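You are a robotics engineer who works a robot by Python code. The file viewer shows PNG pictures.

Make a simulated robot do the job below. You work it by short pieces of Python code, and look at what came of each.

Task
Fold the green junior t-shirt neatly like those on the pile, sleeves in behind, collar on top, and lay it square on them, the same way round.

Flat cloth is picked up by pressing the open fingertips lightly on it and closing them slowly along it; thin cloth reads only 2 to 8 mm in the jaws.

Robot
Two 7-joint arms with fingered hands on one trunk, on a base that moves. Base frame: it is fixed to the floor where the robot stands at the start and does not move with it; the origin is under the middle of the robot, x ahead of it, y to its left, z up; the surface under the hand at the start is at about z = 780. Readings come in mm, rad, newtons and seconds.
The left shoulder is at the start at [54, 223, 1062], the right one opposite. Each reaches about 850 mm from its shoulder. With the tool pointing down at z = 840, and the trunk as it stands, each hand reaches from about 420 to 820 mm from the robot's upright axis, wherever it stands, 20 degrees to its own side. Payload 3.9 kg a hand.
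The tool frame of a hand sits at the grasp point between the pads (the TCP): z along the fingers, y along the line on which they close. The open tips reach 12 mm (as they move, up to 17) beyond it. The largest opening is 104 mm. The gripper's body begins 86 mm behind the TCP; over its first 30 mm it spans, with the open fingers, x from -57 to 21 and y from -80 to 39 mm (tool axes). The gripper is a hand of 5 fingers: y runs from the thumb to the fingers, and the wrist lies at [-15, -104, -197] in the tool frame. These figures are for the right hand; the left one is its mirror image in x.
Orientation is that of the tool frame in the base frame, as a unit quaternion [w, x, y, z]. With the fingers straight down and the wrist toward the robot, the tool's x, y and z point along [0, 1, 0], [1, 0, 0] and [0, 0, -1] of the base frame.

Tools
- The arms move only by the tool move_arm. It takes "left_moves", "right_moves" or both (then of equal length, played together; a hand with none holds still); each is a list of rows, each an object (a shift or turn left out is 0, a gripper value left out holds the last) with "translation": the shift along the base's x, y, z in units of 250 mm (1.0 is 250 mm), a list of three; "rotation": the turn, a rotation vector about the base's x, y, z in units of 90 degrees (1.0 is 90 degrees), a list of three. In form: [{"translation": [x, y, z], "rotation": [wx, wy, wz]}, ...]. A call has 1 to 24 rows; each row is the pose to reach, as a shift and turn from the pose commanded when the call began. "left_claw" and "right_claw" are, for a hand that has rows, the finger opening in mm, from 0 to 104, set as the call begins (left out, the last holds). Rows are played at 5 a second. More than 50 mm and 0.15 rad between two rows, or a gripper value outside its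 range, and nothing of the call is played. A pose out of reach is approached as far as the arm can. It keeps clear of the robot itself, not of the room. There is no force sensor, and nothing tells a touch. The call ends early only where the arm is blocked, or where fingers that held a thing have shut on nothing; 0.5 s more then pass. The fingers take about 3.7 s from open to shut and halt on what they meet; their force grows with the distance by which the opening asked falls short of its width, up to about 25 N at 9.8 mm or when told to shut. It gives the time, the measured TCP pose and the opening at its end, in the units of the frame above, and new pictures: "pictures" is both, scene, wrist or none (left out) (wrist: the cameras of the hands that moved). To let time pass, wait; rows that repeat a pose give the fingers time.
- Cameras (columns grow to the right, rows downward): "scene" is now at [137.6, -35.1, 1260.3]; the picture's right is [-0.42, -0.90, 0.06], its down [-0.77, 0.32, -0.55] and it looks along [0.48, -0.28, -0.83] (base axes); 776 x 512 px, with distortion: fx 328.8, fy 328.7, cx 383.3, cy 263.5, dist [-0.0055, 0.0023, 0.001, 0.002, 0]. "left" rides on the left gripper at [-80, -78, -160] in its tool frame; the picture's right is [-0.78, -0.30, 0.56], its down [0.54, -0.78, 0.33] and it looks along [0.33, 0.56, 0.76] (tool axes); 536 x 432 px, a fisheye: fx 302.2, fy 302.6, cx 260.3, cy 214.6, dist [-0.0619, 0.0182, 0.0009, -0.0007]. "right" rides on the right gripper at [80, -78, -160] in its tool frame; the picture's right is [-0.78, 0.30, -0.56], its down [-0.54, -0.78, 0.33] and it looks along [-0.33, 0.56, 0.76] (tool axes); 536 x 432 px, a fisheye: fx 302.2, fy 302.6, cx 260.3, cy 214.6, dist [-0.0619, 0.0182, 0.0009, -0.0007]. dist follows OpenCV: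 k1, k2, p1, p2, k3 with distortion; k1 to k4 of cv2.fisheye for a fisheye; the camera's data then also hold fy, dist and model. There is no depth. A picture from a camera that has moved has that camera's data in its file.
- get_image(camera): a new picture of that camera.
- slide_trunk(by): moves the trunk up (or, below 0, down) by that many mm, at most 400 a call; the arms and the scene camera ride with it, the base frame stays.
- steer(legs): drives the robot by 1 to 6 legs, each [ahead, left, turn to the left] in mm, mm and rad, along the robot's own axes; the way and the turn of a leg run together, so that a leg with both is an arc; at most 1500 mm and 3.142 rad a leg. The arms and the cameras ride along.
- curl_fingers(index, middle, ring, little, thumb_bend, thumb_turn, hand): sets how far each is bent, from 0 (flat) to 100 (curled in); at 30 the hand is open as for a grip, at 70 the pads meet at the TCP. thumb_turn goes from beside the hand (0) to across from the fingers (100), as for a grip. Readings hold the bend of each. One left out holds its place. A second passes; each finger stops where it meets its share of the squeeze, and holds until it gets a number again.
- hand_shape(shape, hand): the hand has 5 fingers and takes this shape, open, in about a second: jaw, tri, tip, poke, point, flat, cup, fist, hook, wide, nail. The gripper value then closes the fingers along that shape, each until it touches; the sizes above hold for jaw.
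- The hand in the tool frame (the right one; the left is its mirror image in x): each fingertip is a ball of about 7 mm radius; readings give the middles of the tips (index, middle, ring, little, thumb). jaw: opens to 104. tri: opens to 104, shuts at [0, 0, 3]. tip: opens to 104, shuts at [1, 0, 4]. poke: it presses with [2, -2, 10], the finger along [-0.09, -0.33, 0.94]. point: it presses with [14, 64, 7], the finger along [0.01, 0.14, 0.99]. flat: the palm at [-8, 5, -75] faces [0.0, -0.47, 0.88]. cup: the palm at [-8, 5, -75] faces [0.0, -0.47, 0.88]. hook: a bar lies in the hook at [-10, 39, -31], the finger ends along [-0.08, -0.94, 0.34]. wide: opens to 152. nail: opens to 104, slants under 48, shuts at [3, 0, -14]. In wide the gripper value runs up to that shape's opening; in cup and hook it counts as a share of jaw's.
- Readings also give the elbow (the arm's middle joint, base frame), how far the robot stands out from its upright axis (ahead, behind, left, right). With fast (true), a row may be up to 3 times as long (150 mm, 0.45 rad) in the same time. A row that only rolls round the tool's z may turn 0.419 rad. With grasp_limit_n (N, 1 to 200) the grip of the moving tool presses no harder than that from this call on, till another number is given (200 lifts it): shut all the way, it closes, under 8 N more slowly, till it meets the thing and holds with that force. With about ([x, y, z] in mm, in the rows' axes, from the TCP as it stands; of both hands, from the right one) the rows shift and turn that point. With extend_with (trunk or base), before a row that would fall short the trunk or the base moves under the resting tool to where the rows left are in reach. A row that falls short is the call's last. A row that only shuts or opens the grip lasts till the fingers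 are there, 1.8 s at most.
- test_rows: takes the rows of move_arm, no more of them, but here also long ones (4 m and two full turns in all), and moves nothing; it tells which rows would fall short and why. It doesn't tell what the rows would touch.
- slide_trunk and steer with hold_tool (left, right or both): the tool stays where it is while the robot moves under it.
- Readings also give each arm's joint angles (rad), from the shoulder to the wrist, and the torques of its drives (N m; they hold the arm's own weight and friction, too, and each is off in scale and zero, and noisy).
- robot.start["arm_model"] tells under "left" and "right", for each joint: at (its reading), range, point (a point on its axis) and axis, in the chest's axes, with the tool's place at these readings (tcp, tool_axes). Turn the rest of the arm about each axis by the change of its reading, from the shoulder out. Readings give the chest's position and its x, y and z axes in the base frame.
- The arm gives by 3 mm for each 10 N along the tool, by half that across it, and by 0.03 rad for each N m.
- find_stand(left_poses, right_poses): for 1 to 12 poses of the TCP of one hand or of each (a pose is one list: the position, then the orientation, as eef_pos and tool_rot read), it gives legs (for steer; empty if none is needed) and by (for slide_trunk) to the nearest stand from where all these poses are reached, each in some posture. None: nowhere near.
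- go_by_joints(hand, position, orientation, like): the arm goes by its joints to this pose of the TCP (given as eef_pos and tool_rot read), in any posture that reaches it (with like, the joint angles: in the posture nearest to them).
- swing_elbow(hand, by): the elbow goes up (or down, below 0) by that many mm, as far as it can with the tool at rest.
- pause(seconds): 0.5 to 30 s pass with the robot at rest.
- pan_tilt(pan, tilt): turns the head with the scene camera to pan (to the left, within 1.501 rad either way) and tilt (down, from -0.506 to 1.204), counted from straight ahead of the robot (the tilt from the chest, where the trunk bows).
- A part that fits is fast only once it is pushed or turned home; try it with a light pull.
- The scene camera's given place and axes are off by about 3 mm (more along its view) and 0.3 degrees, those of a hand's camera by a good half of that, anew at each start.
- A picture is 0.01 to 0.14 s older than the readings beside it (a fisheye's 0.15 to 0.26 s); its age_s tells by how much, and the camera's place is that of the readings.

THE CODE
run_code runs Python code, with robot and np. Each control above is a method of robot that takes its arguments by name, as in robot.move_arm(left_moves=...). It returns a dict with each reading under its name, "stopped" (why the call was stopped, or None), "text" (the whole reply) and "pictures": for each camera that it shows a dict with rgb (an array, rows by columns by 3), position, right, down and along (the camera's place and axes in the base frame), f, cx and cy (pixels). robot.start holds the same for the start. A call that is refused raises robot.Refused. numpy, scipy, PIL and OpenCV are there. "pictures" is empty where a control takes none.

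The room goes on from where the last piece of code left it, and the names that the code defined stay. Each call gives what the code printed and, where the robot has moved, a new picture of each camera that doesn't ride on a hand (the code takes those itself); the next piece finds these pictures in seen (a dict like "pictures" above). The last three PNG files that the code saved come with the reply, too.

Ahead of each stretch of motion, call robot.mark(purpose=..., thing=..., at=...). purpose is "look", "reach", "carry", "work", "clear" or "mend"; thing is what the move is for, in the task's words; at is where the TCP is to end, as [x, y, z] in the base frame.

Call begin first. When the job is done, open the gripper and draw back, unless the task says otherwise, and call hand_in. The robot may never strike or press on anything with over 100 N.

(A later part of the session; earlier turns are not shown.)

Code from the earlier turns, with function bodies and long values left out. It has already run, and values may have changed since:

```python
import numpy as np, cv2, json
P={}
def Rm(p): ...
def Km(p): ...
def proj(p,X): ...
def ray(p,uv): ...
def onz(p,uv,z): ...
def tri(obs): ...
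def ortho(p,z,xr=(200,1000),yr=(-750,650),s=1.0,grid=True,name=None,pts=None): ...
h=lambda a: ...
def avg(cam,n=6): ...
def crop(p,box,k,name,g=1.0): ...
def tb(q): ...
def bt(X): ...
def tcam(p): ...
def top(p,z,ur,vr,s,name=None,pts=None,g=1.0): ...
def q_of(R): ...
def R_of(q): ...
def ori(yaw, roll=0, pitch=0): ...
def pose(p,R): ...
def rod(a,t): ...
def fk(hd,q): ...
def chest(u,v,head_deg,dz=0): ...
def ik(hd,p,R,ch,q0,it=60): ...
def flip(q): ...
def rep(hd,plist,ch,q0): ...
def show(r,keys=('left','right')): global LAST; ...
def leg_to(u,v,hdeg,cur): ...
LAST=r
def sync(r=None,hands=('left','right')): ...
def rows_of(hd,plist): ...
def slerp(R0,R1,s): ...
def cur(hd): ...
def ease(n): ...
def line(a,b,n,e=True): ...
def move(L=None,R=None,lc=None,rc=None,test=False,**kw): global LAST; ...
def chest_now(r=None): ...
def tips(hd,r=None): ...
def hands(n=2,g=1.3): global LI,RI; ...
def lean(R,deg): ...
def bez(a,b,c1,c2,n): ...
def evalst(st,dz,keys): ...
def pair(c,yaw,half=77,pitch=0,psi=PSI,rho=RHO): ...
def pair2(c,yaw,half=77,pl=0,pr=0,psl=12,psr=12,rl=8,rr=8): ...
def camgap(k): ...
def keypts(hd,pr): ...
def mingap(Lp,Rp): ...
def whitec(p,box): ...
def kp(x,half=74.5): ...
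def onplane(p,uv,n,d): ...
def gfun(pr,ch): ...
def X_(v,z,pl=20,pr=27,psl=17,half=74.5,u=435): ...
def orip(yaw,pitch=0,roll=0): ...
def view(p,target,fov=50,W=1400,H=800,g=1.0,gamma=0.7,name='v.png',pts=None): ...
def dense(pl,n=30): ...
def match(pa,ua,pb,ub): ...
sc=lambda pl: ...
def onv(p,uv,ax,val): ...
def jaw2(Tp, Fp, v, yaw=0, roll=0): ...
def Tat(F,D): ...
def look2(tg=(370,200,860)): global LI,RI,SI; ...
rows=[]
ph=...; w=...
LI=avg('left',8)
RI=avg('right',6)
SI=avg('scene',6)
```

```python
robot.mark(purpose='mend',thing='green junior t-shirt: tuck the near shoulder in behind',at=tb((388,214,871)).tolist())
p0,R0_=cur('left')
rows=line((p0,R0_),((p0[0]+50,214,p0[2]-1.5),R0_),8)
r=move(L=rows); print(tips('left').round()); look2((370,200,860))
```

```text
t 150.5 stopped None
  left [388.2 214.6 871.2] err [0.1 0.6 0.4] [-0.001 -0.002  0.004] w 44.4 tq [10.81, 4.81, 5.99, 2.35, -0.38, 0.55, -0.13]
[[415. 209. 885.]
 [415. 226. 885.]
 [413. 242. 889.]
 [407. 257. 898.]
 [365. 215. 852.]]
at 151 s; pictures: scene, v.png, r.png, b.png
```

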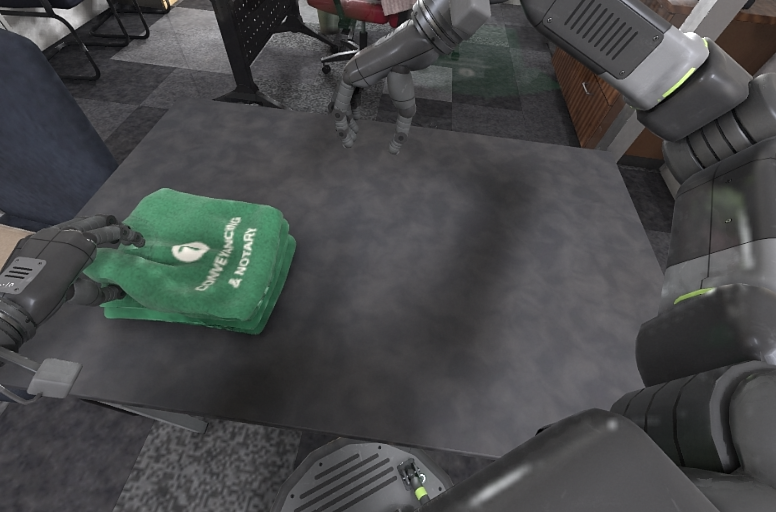

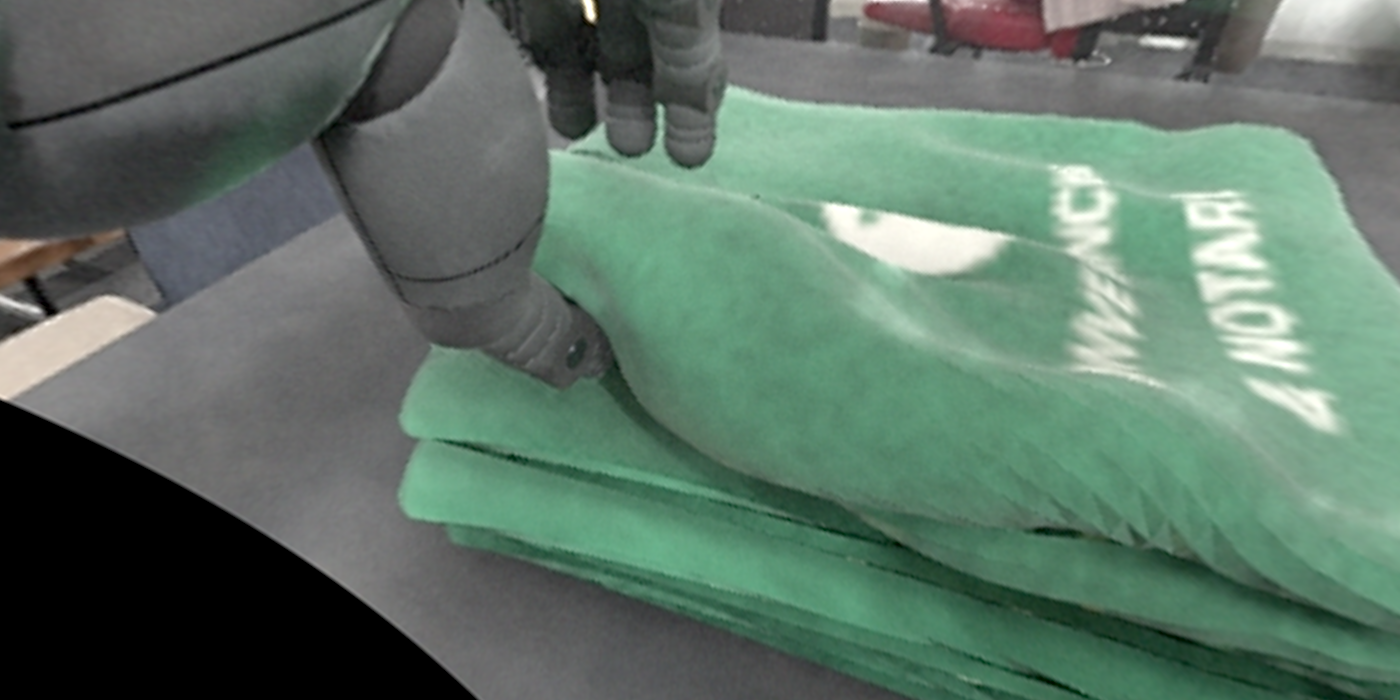

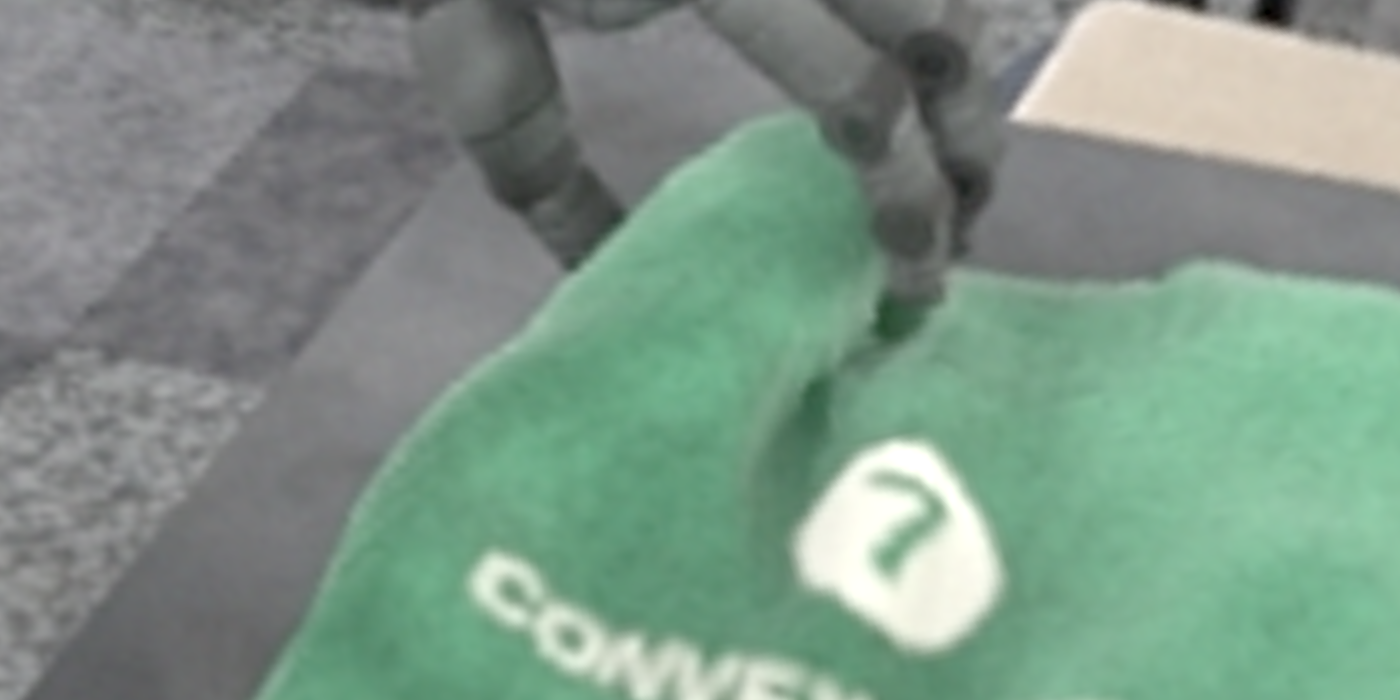

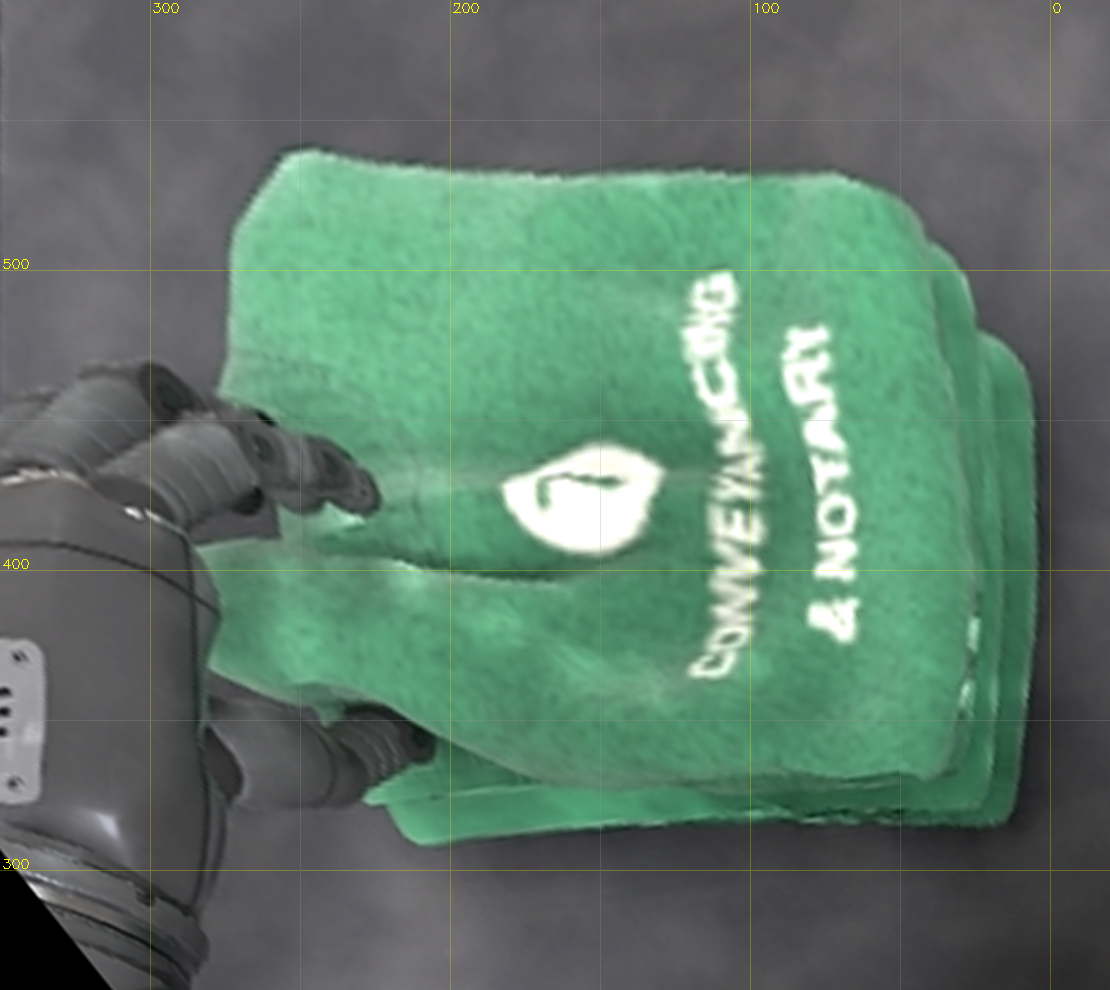

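```python
p0,R0_=cur('left')
robot.mark(purpose='mend',thing='green junior t-shirt: slip the thumb out of the tuck',at=tb((380,285,875)).tolist())
rows=[((p0[0]+du,214+dv,p0[2]+dz),R0_) for du,dv,dz in ((0,4,-1),(0,12,-2),(-1,23,-2),(-2,35,-2),(-4,47,-1),(-8,59,1),(-14,69,4),(-20,75,7))]
r=move(L=rows); print(tips('left').round()); look2((370,215,860))
```

```text
t 152.6 stopped None
  left [368.3 290.1 878. ] err [0.2 1.1 0.2] [-0.002 -0.004  0.004] w 45.1 tq [10.69, 5.71, 6.37, 1.53, -0.05, 0.87, -0.14]
[[395. 284. 892.]
 [395. 302. 892.]
 [393. 317. 895.]
 [387. 333. 905.]
 [345. 290. 859.]]
at 153 s; pictures: scene, v.png, r.png, b.png
```

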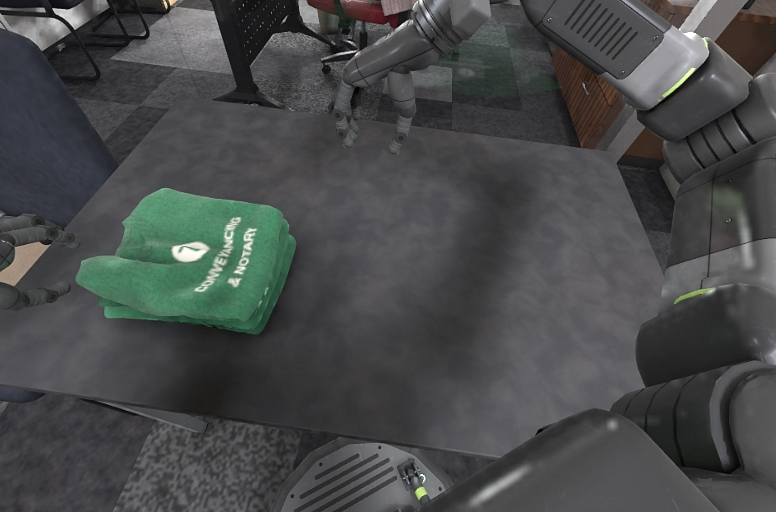

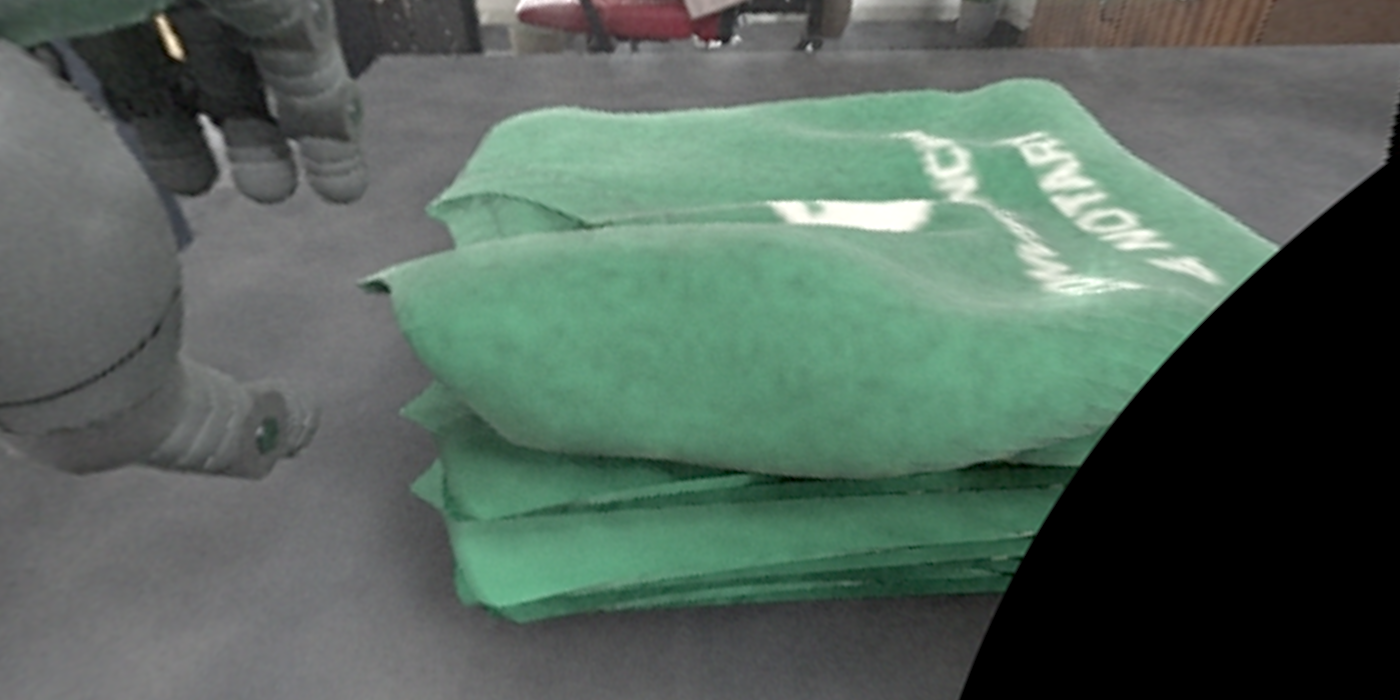

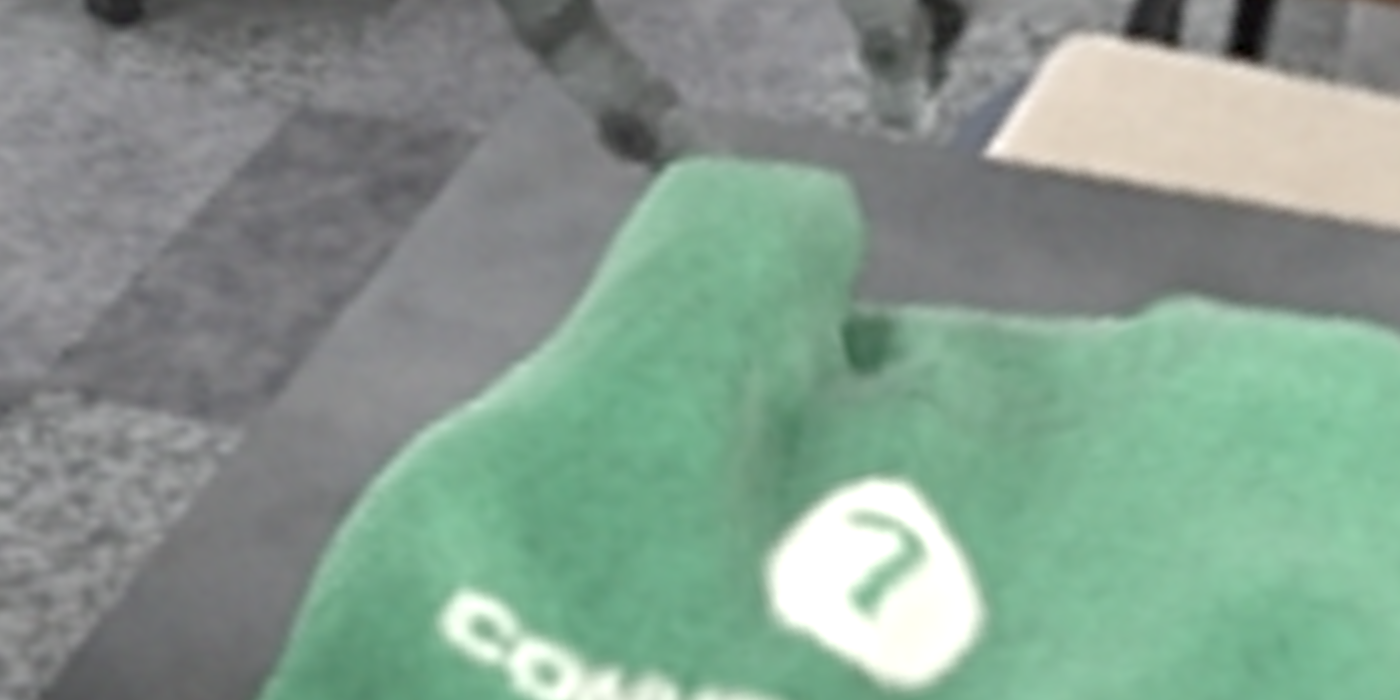

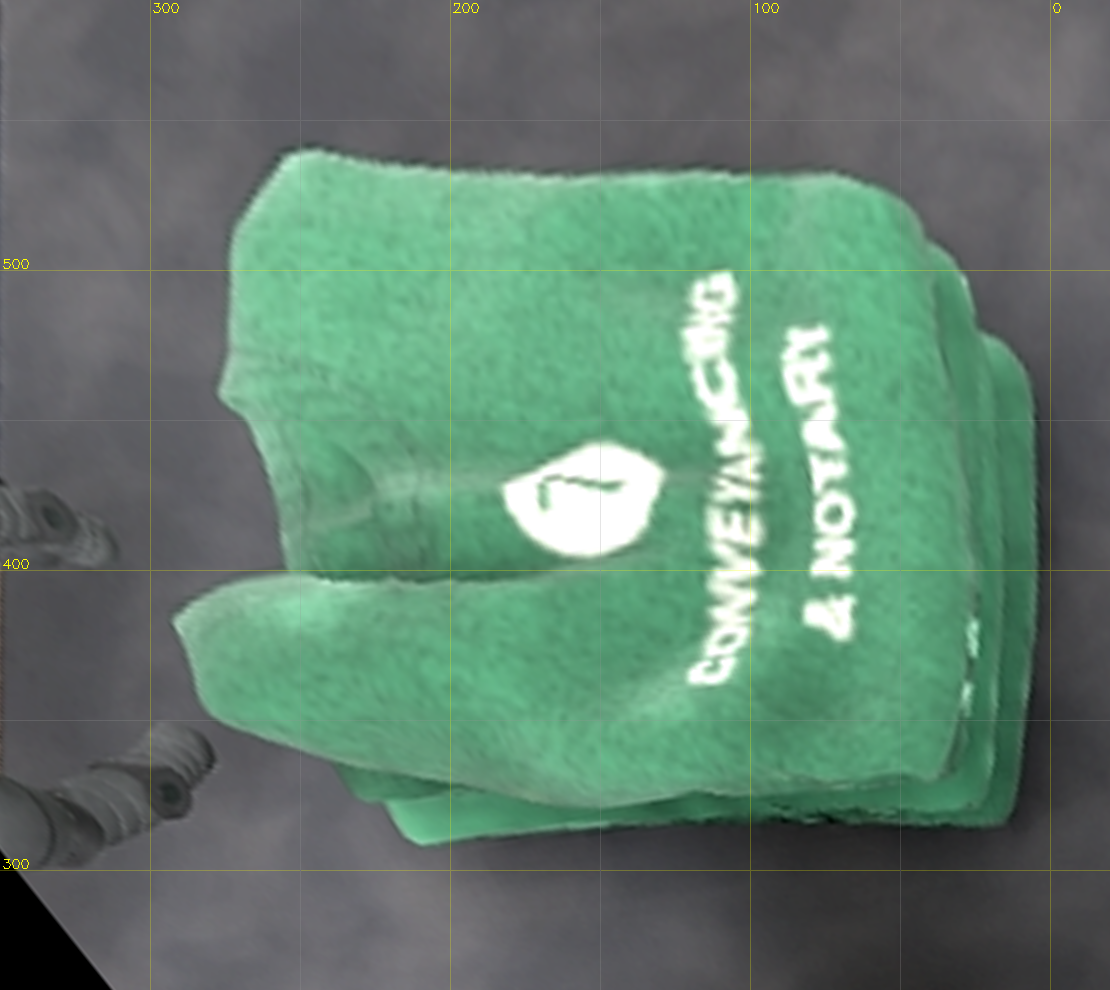

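```python
import inspect
look2((400,180,860))
print(bt(LI['position']),bt(RI['position']),bt(SI['position']))
print(tips('left'))
```

```text
[213.75612014 209.27914637 964.9       ] [ 496.99170571 -162.46271711 1155.3       ] [ 176.86921851 -135.86923693 1262.3       ]
[[394.78906388 284.4290878  891.60657424]
 [395.12219705 301.63211091 892.21074172]
 [393.14051019 317.13183243 895.46827912]
 [387.10805023 332.92952053 904.92198091]
 [345.47443128 290.14598235 858.78532917]]
at 153 s; pictures: v.png, r.png, b.png
```

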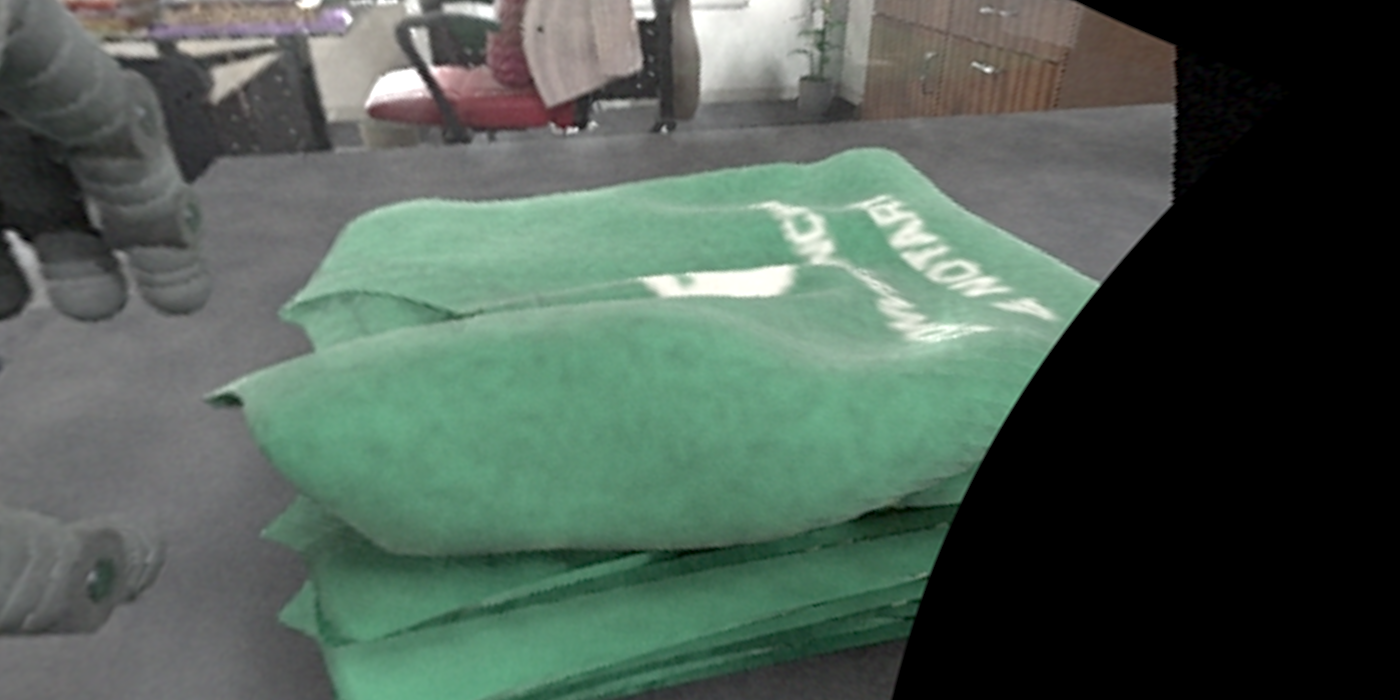

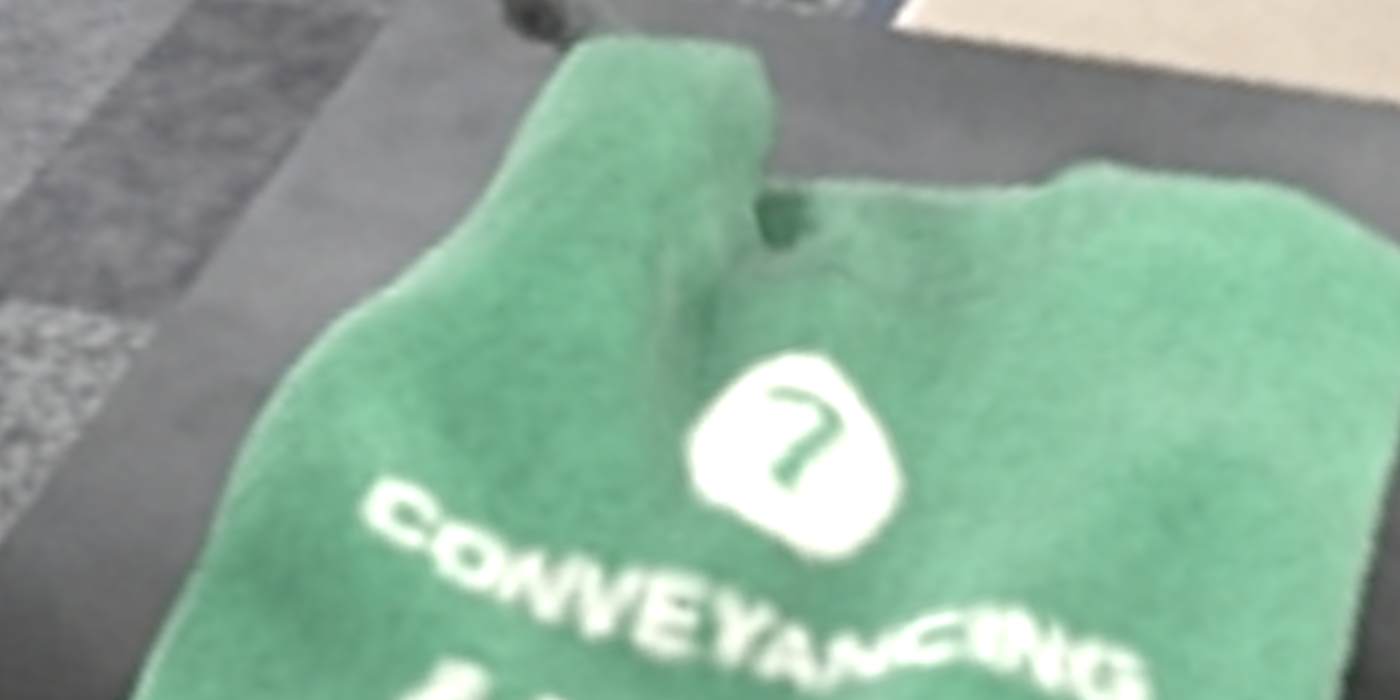

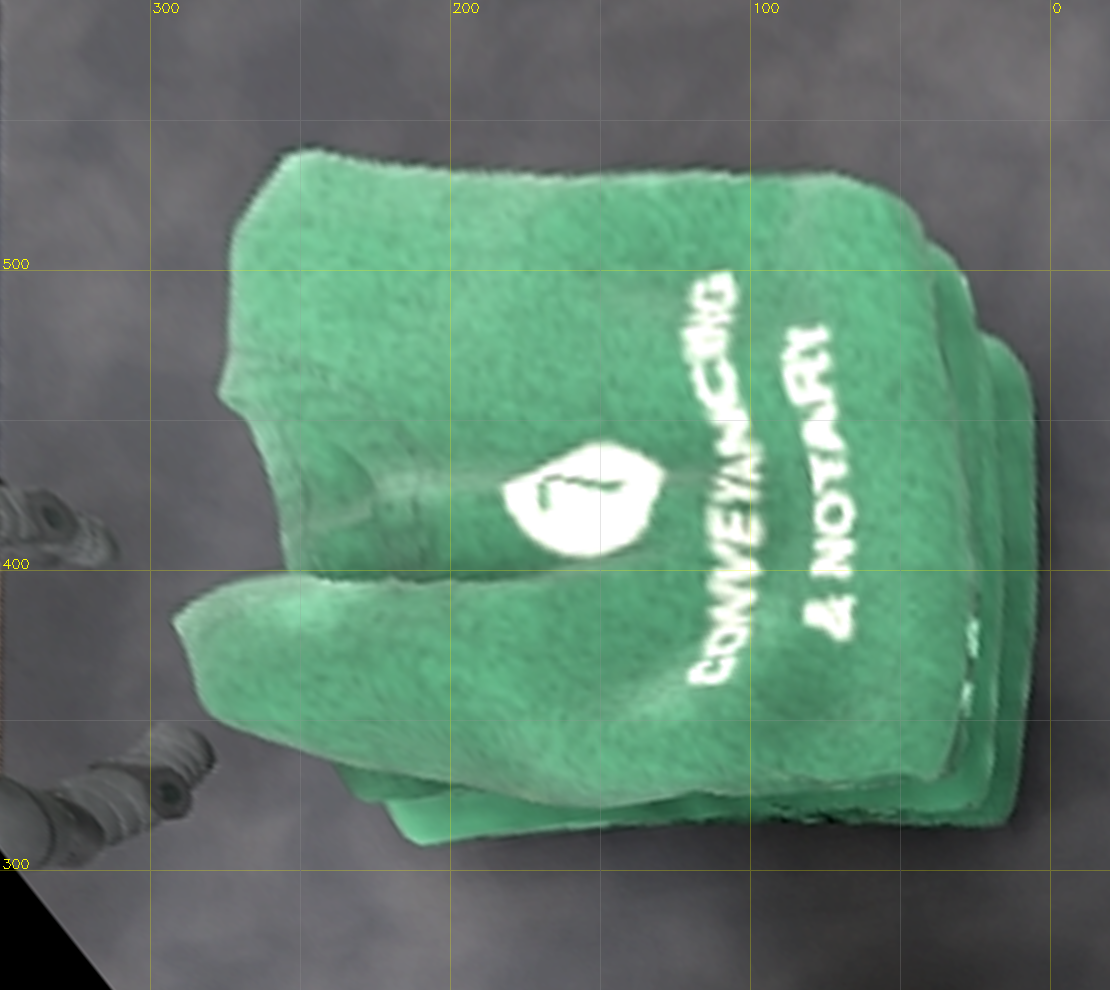

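```python
p0,R0=cur('left')
tgt=np.array([335,222,925.])
P=[np.array(q) for q in bez(p0,tgt,p0+np.array([-4,4,35]),tgt+np.array([5,35,5]),6)]
pit=np.linspace(34.5,26,len(P)+1)[1:]
L=[(q,orip(0,a)) for q,a in zip(P,pit)]
for q,_ in L: print(q.round(1))
move(L=L,test=True)
```

```text
Traceback (most recent call last):
  File "code71", line 3, in <module>
    P=[np.array(q) for q in bez(p0,tgt,p0+np.array([-4,4,35]),tgt+np.array([5,35,5]),6)]
                            ~~~^^^^^^^^^^^^^^^^^^^^^^^^^^^^^^^^^^^^^^^^^^^^^^^^^^^^^^^^
  File "code24", line 6, in bez
    out.append((p,slerp(a[1],b[1],min(1,s*1.15))))
                  ~~~~~^^^^^^^^^^^^^^^^^^^^^^^^^
  File "code11", line 11, in slerp
    def slerp(R0,R1,s): return Rot.from_rotvec(s*Rot.from_matrix(R1@R0.T).as_rotvec()).as_matrix()@R0
                                                                 ~~^~~~~
TypeError: unsupported operand type(s) for @: 'numpy.float64' and 'numpy.float64'
at 153 s; pictures: none, as the robot has not moved
```

```python
p0,R0=cur('left')
tgt=np.array([335,222,925.])
def bz(a,b,c1,c2,n):
    out=[]
    for s in ease(n):
        out.append((1-s)**3*a+3*(1-s)**2*s*c1+3*(1-s)*s*s*c2+s**3*b)
    return out
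P=bz(p0,tgt,p0+np.array([-4,4,40]),tgt+np.array([5,35,5]),6)
pit=34.5+(26-34.5)*np.array(ease(6))
L=[(q,orip(0,a)) for q,a in zip(P,pit)]
for q,_ in L: print(q.round(1))
move(L=L,test=True)
```

```text
[365.9 288.8 890.7]
[360.4 283.3 906. ]
[351.9 270.1 918.3]
[343.3 251.9 924.7]
[337.5 234.2 926. ]
[335. 222. 925.]
every row is in reach
left fingertips at the last pose, as now bent (base frame): [[305.0, 293.0, 934.0], [302.0, 309.0, 935.0], [297.0, 324.0, 938.0], [289.0, 339.0, 949.0], [251.0, 286.0, 909.0]]
at 153 s; pictures: scene
```

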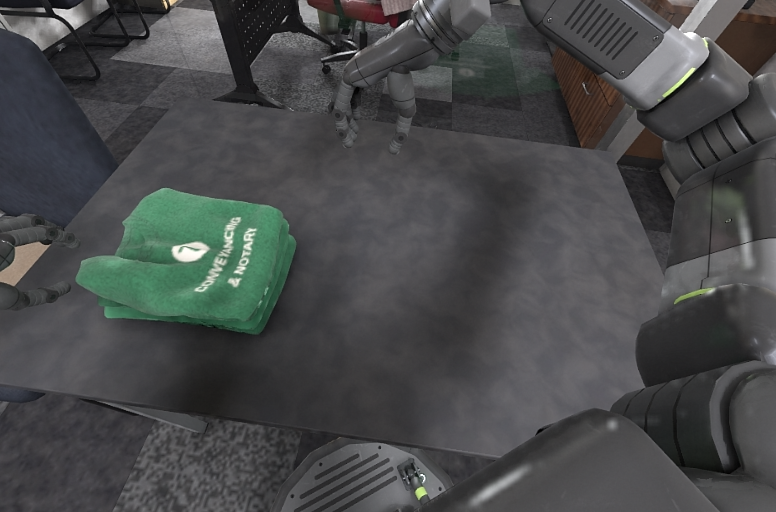

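```python
L2=L+line(L[-1],((338,222,830),orip(0,26)),5)+line(((338,222,830),orip(0,26)),((310,222,792),orip(0,26)),4)
r=move(L=L2,test=True)
print(LAST['left_joint angles']); print([ (j['range']) for j in robot.start['arm_model']['left']['joints']] if 'joints' in robot.start['arm_model']['left'] else robot.start['arm_model']['left'])
print(LAST.keys())
```

```text
every row is in reach
left fingertips at the last pose, as now bent (base frame): [[281.0, 287.0, 801.0], [278.0, 304.0, 802.0], [272.0, 319.0, 805.0], [264.0, 333.0, 816.0], [227.0, 281.0, 776.0]]
[1.127, 1.326, -1.19, 2.117, 0.625, -0.298, 0.77]
{'at': [2.15723, 0.43912, -1.38928, 1.83713, 1.40796, -1.70606, 1.36921], 'range': [[-1.15192, 2.96706], [-0.40143, 2.56563], [-2.56563, 2.56563], [0.03491, 2.51327], [-2.86234, 2.86234], [-2.00713, 2.00713], [-3.00197, 3.00197]], 'point': [[38.2, 155.0, 0.2], [38.2, 224.5, 0.1], [112.2, 266.3, 49.4], [289.9, 346.1, 172.1], [309.6, 255.7, 206.8], [318.0, 56.2, 255.7], [357.4, 56.1, 217.4]], 'axis': [[-0.0002, -1.0, 0.0013], [-0.5548, 0.0012, 0.832], [-0.7531, -0.4257, -0.5016], [0.6095, -0.1646, -0.7755], [-0.0406, 0.9705, -0.2379], [-0.6824, -0.2008, -0.7028], [-0.7177, 0.0017, 0.6964]], 'slides': [False, False, False, False, False, False, False], 'tcp': [451.5, 40.8, 77.0], 'tool_axes': [[0.0009, 1.0, -0.0015], [0.9881, -0.0006, 0.1541], [0.1541, -0.0017, -0.9881]]}
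dict_keys(['stopped', 'text', 'time_s', 'left_eef_pos', 'left_tool_rot', 'left_gripper_width', 'left_shape', 'left_bend', 'left_fingertips', 'left_joint angles', 'left_joint torques', 'left_elbow', 'right_eef_pos', 'right_tool_rot', 'right_gripper_width', 'right_shape', 'right_bend', 'right_fingertips', 'right_joint angles', 'right_joint torques', 'right_elbow', "left joints allow a turn about the tool's z of", 'trunk travel left (down, up)', 'robot x, y, heading', 'stands out', 'chest position', 'chest axes', 'head pan, tilt', 'pictures'])
at 153 s; pictures: scene
```

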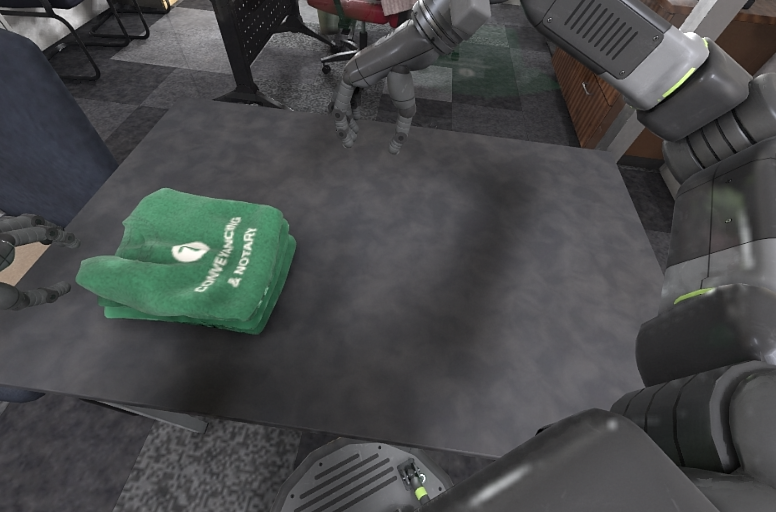

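```python
robot.mark(purpose="mend",thing="green junior t-shirt: smooth the near shoulder flat",at=tb(tgt).tolist())
move(L=L)
r=robot.hand_shape(shape='flat',hand='left'); show(r,('left',))
print(np.array(r['left_fingertips'])); print(tips('left').round(1)); print(r['left_bend'])
LI=avg('left',2); crop(LI,(0,0,536,432),2,'l.png',1.3)
RI=avg('right',3); view(RI,(370,220,900),fov=45,g=1.5,name='r.png',H=800)
```

```text
t 154.2 stopped None
  left [335.7 222.1 924.9] err [ 0.7  0.1 -0.1] [-0.002 -0.004 -0.   ] w 45.1 tq [9.46, 4.11, 5.92, 0.46, -0.3, 0.82, -0.16]
t 155.1 stopped None
left tcp(uvz) [335.2 222.5 925.2] w 95.8 q [1.333, 1.346, -1.178, 2.377, 0.874, -0.684, 0.74] tq [9.06, 2.96, 6.09, 0.71, -0.42, 0.88, -0.11]
[[-11.4  91.9 -18.9]
 [ 11.2  99.1 -12.3]
 [ 32.1  93.7 -21.1]
 [ 54.   71.8 -32.2]
 [-45.1  53.7 -47.6]]
[[409.2 211.1 982.9]
 [418.6 233.7 980.2]
 [409.9 254.6 985.6]
 [385.3 276.5 985.9]
 [362.3 177.4 991.7]]
[5.0, 5.0, 4.0, 8.0, 34.0, 8.0]
at 155 s; pictures: scene, l.png, r.png
```

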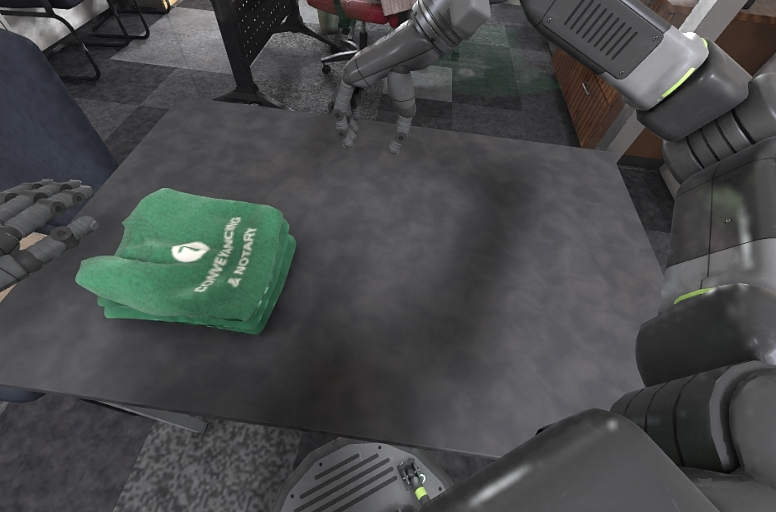

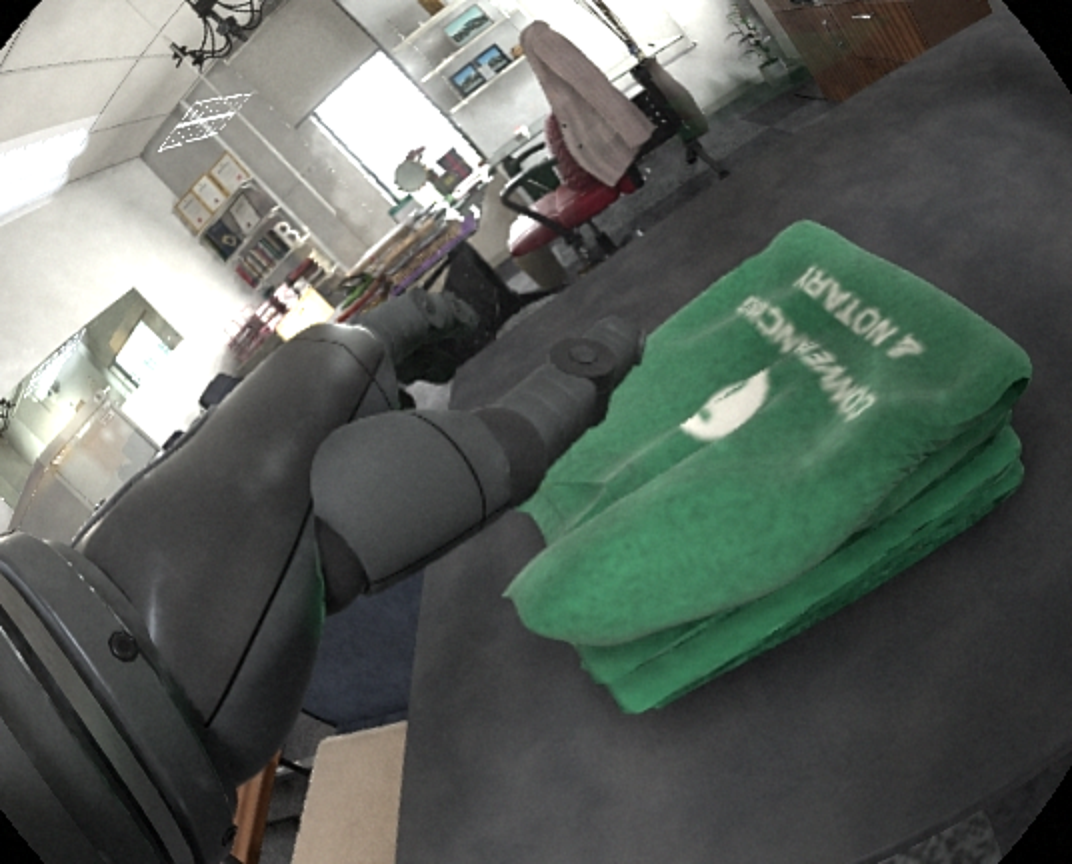

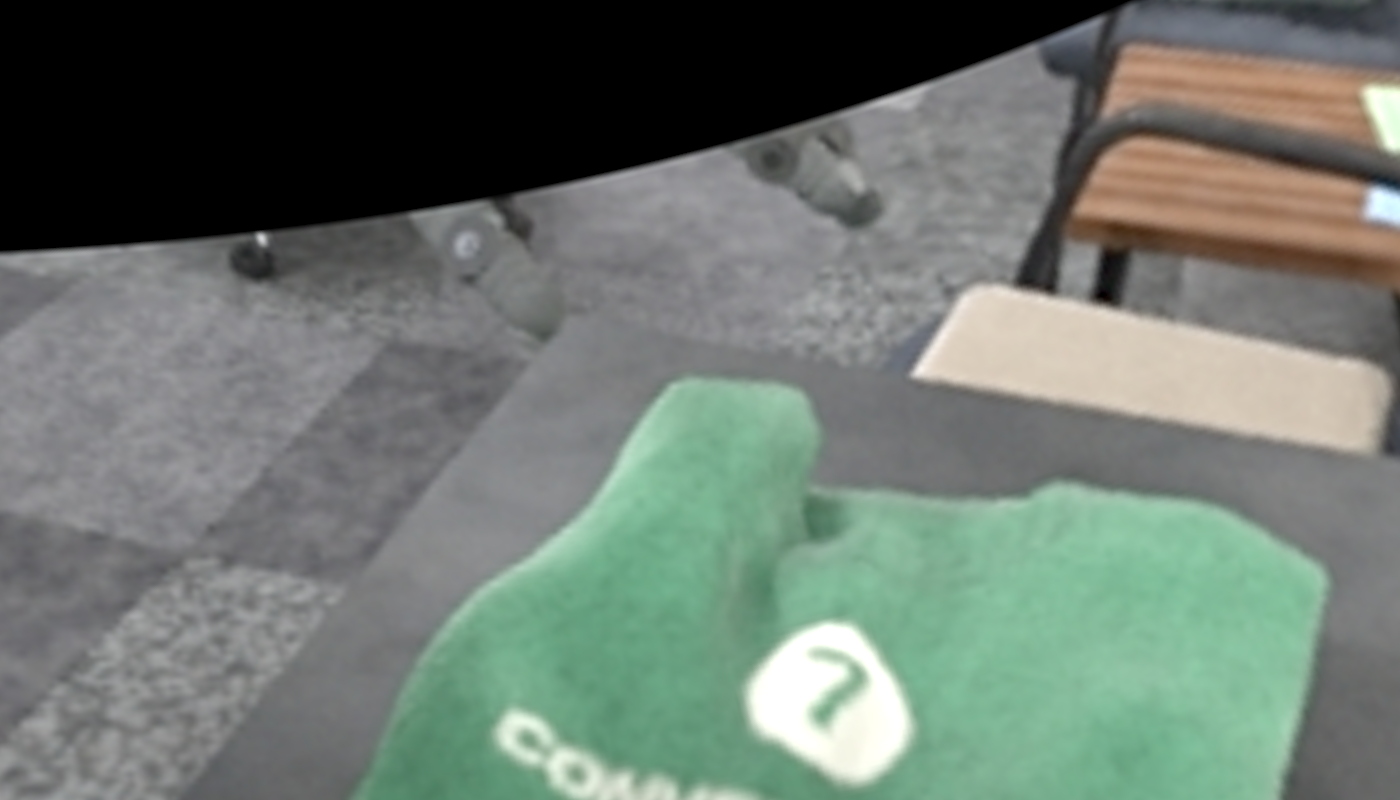

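```python
R26=orip(0,27)
a=cur('left')
L=line(a,((337,214,838),R26),5)+[(np.array(q,float),R26) for q in [(334,214,831),(329,214,825),(324,214,819),(320,214,814),(316,214,809),(313,214,805)]]
robot.mark(purpose="mend",thing="green junior t-shirt: smooth the near shoulder flat",at=tb(L[-1][0]).tolist())
move(L=L)
print(tips('left').round(1), LAST['left_bend'])
look2((400,180,860))
```

```text
t 157.7 stopped None
  left [313.  214.7 805.1] err [0.  0.7 0.1] [-0.004  0.003 -0.002] w 95.8 tq [7.73, 5.94, 5.48, 3.17, -0.46, 0.35, -0.04]
[[387.6 203.3 870.3]
 [398.5 226.  869.6]
 [388.8 246.9 870.1]
 [364.4 269.7 872.1]
 [342.6 174.3 872.9]] [0.0, 0.0, 0.0, 0.0, 70.0, 0.0]
at 158 s; pictures: scene, v.png, r.png, b.png
```

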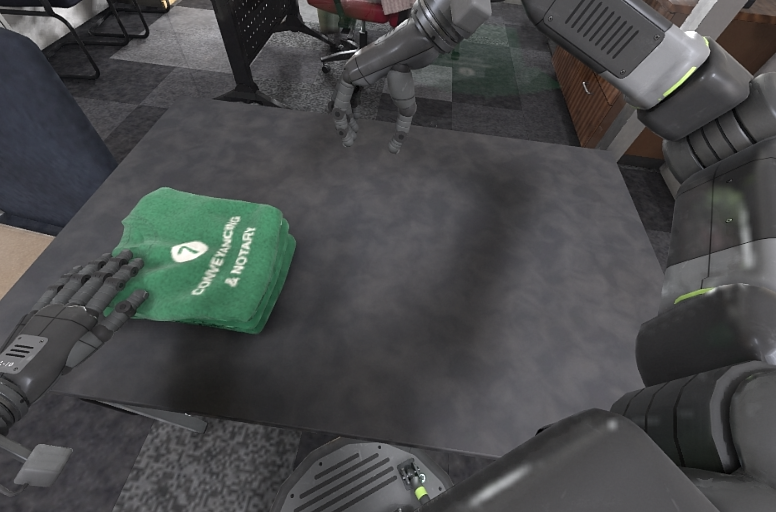

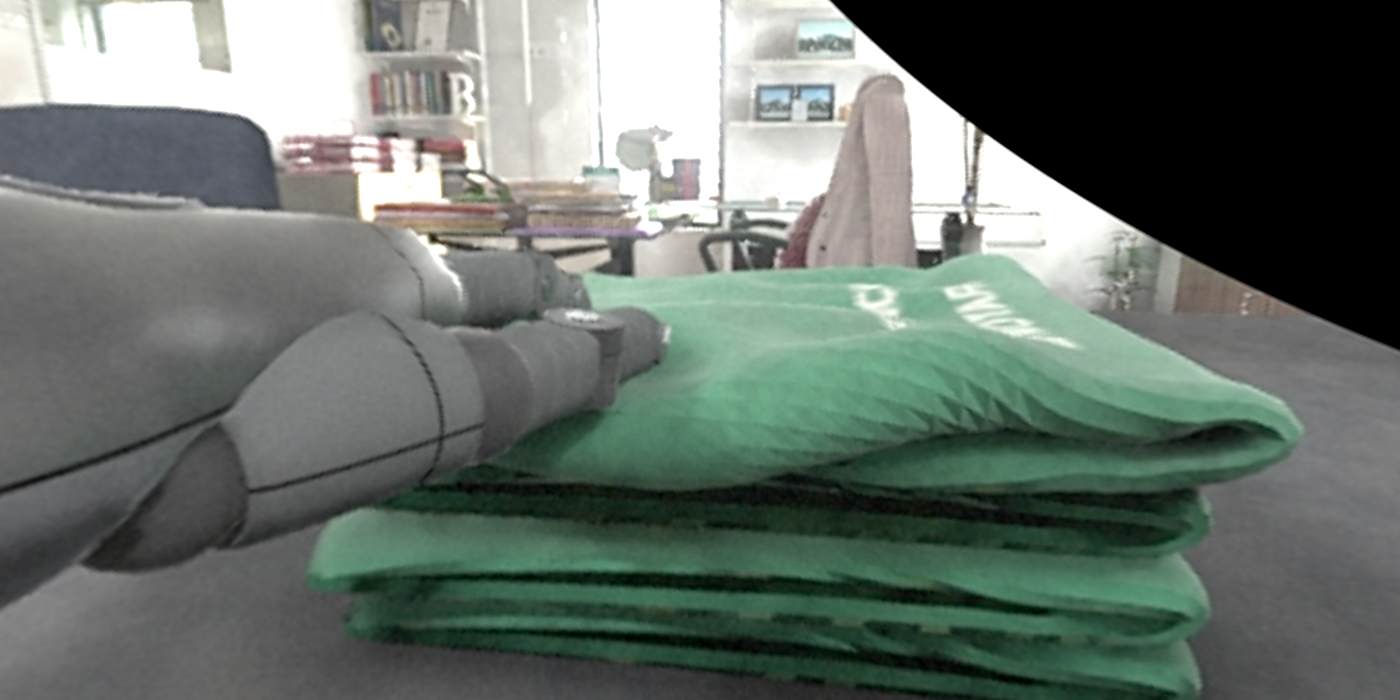

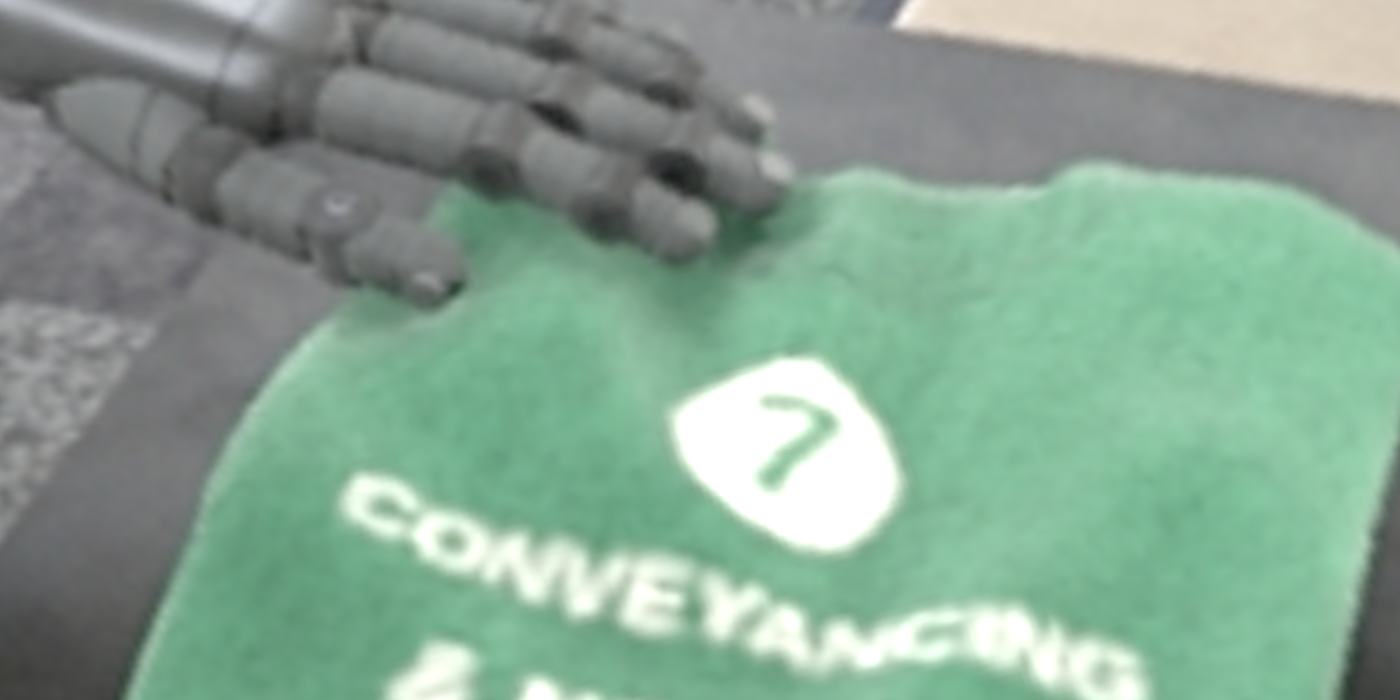

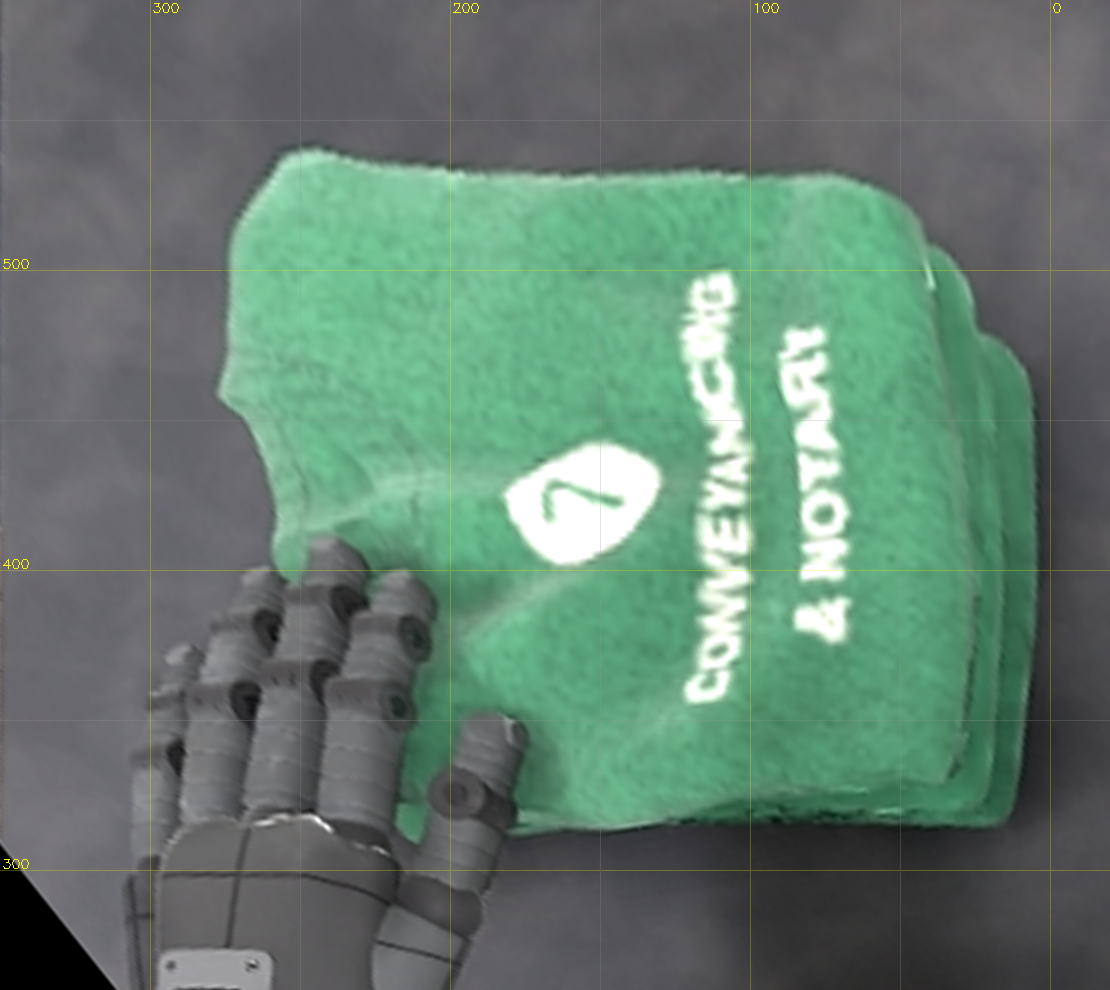

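```python
L=[(np.array(q,float),R26) for q in [(312,214,801),(311,214,797),(311,214,794)]]
robot.mark(purpose="mend",thing="green junior t-shirt: press the near shoulder flat",at=tb(L[-1][0]).tolist())
move(L=L)
print(tips('left').round(1), LAST['left_bend'])
look2((400,180,860))
```

```text
t 159.4 stopped None
  left [311.1 214.4 795. ] err [0.1 0.4 1. ] [-0.003 -0.001 -0.002] w 0.0 tq [6.9, 6.9, 4.75, 2.54, -0.28, 0.32, -0.14]
[[384.9 202.6 861.7]
 [397.3 225.2 861.1]
 [388.1 246.3 860.7]
 [362.2 269.3 862.3]
 [340.3 174.2 863.3]] [0.0, 0.0, 0.0, 0.0, 70.0, 0.0]
at 161 s; pictures: scene, v.png, r.png, b.png
```

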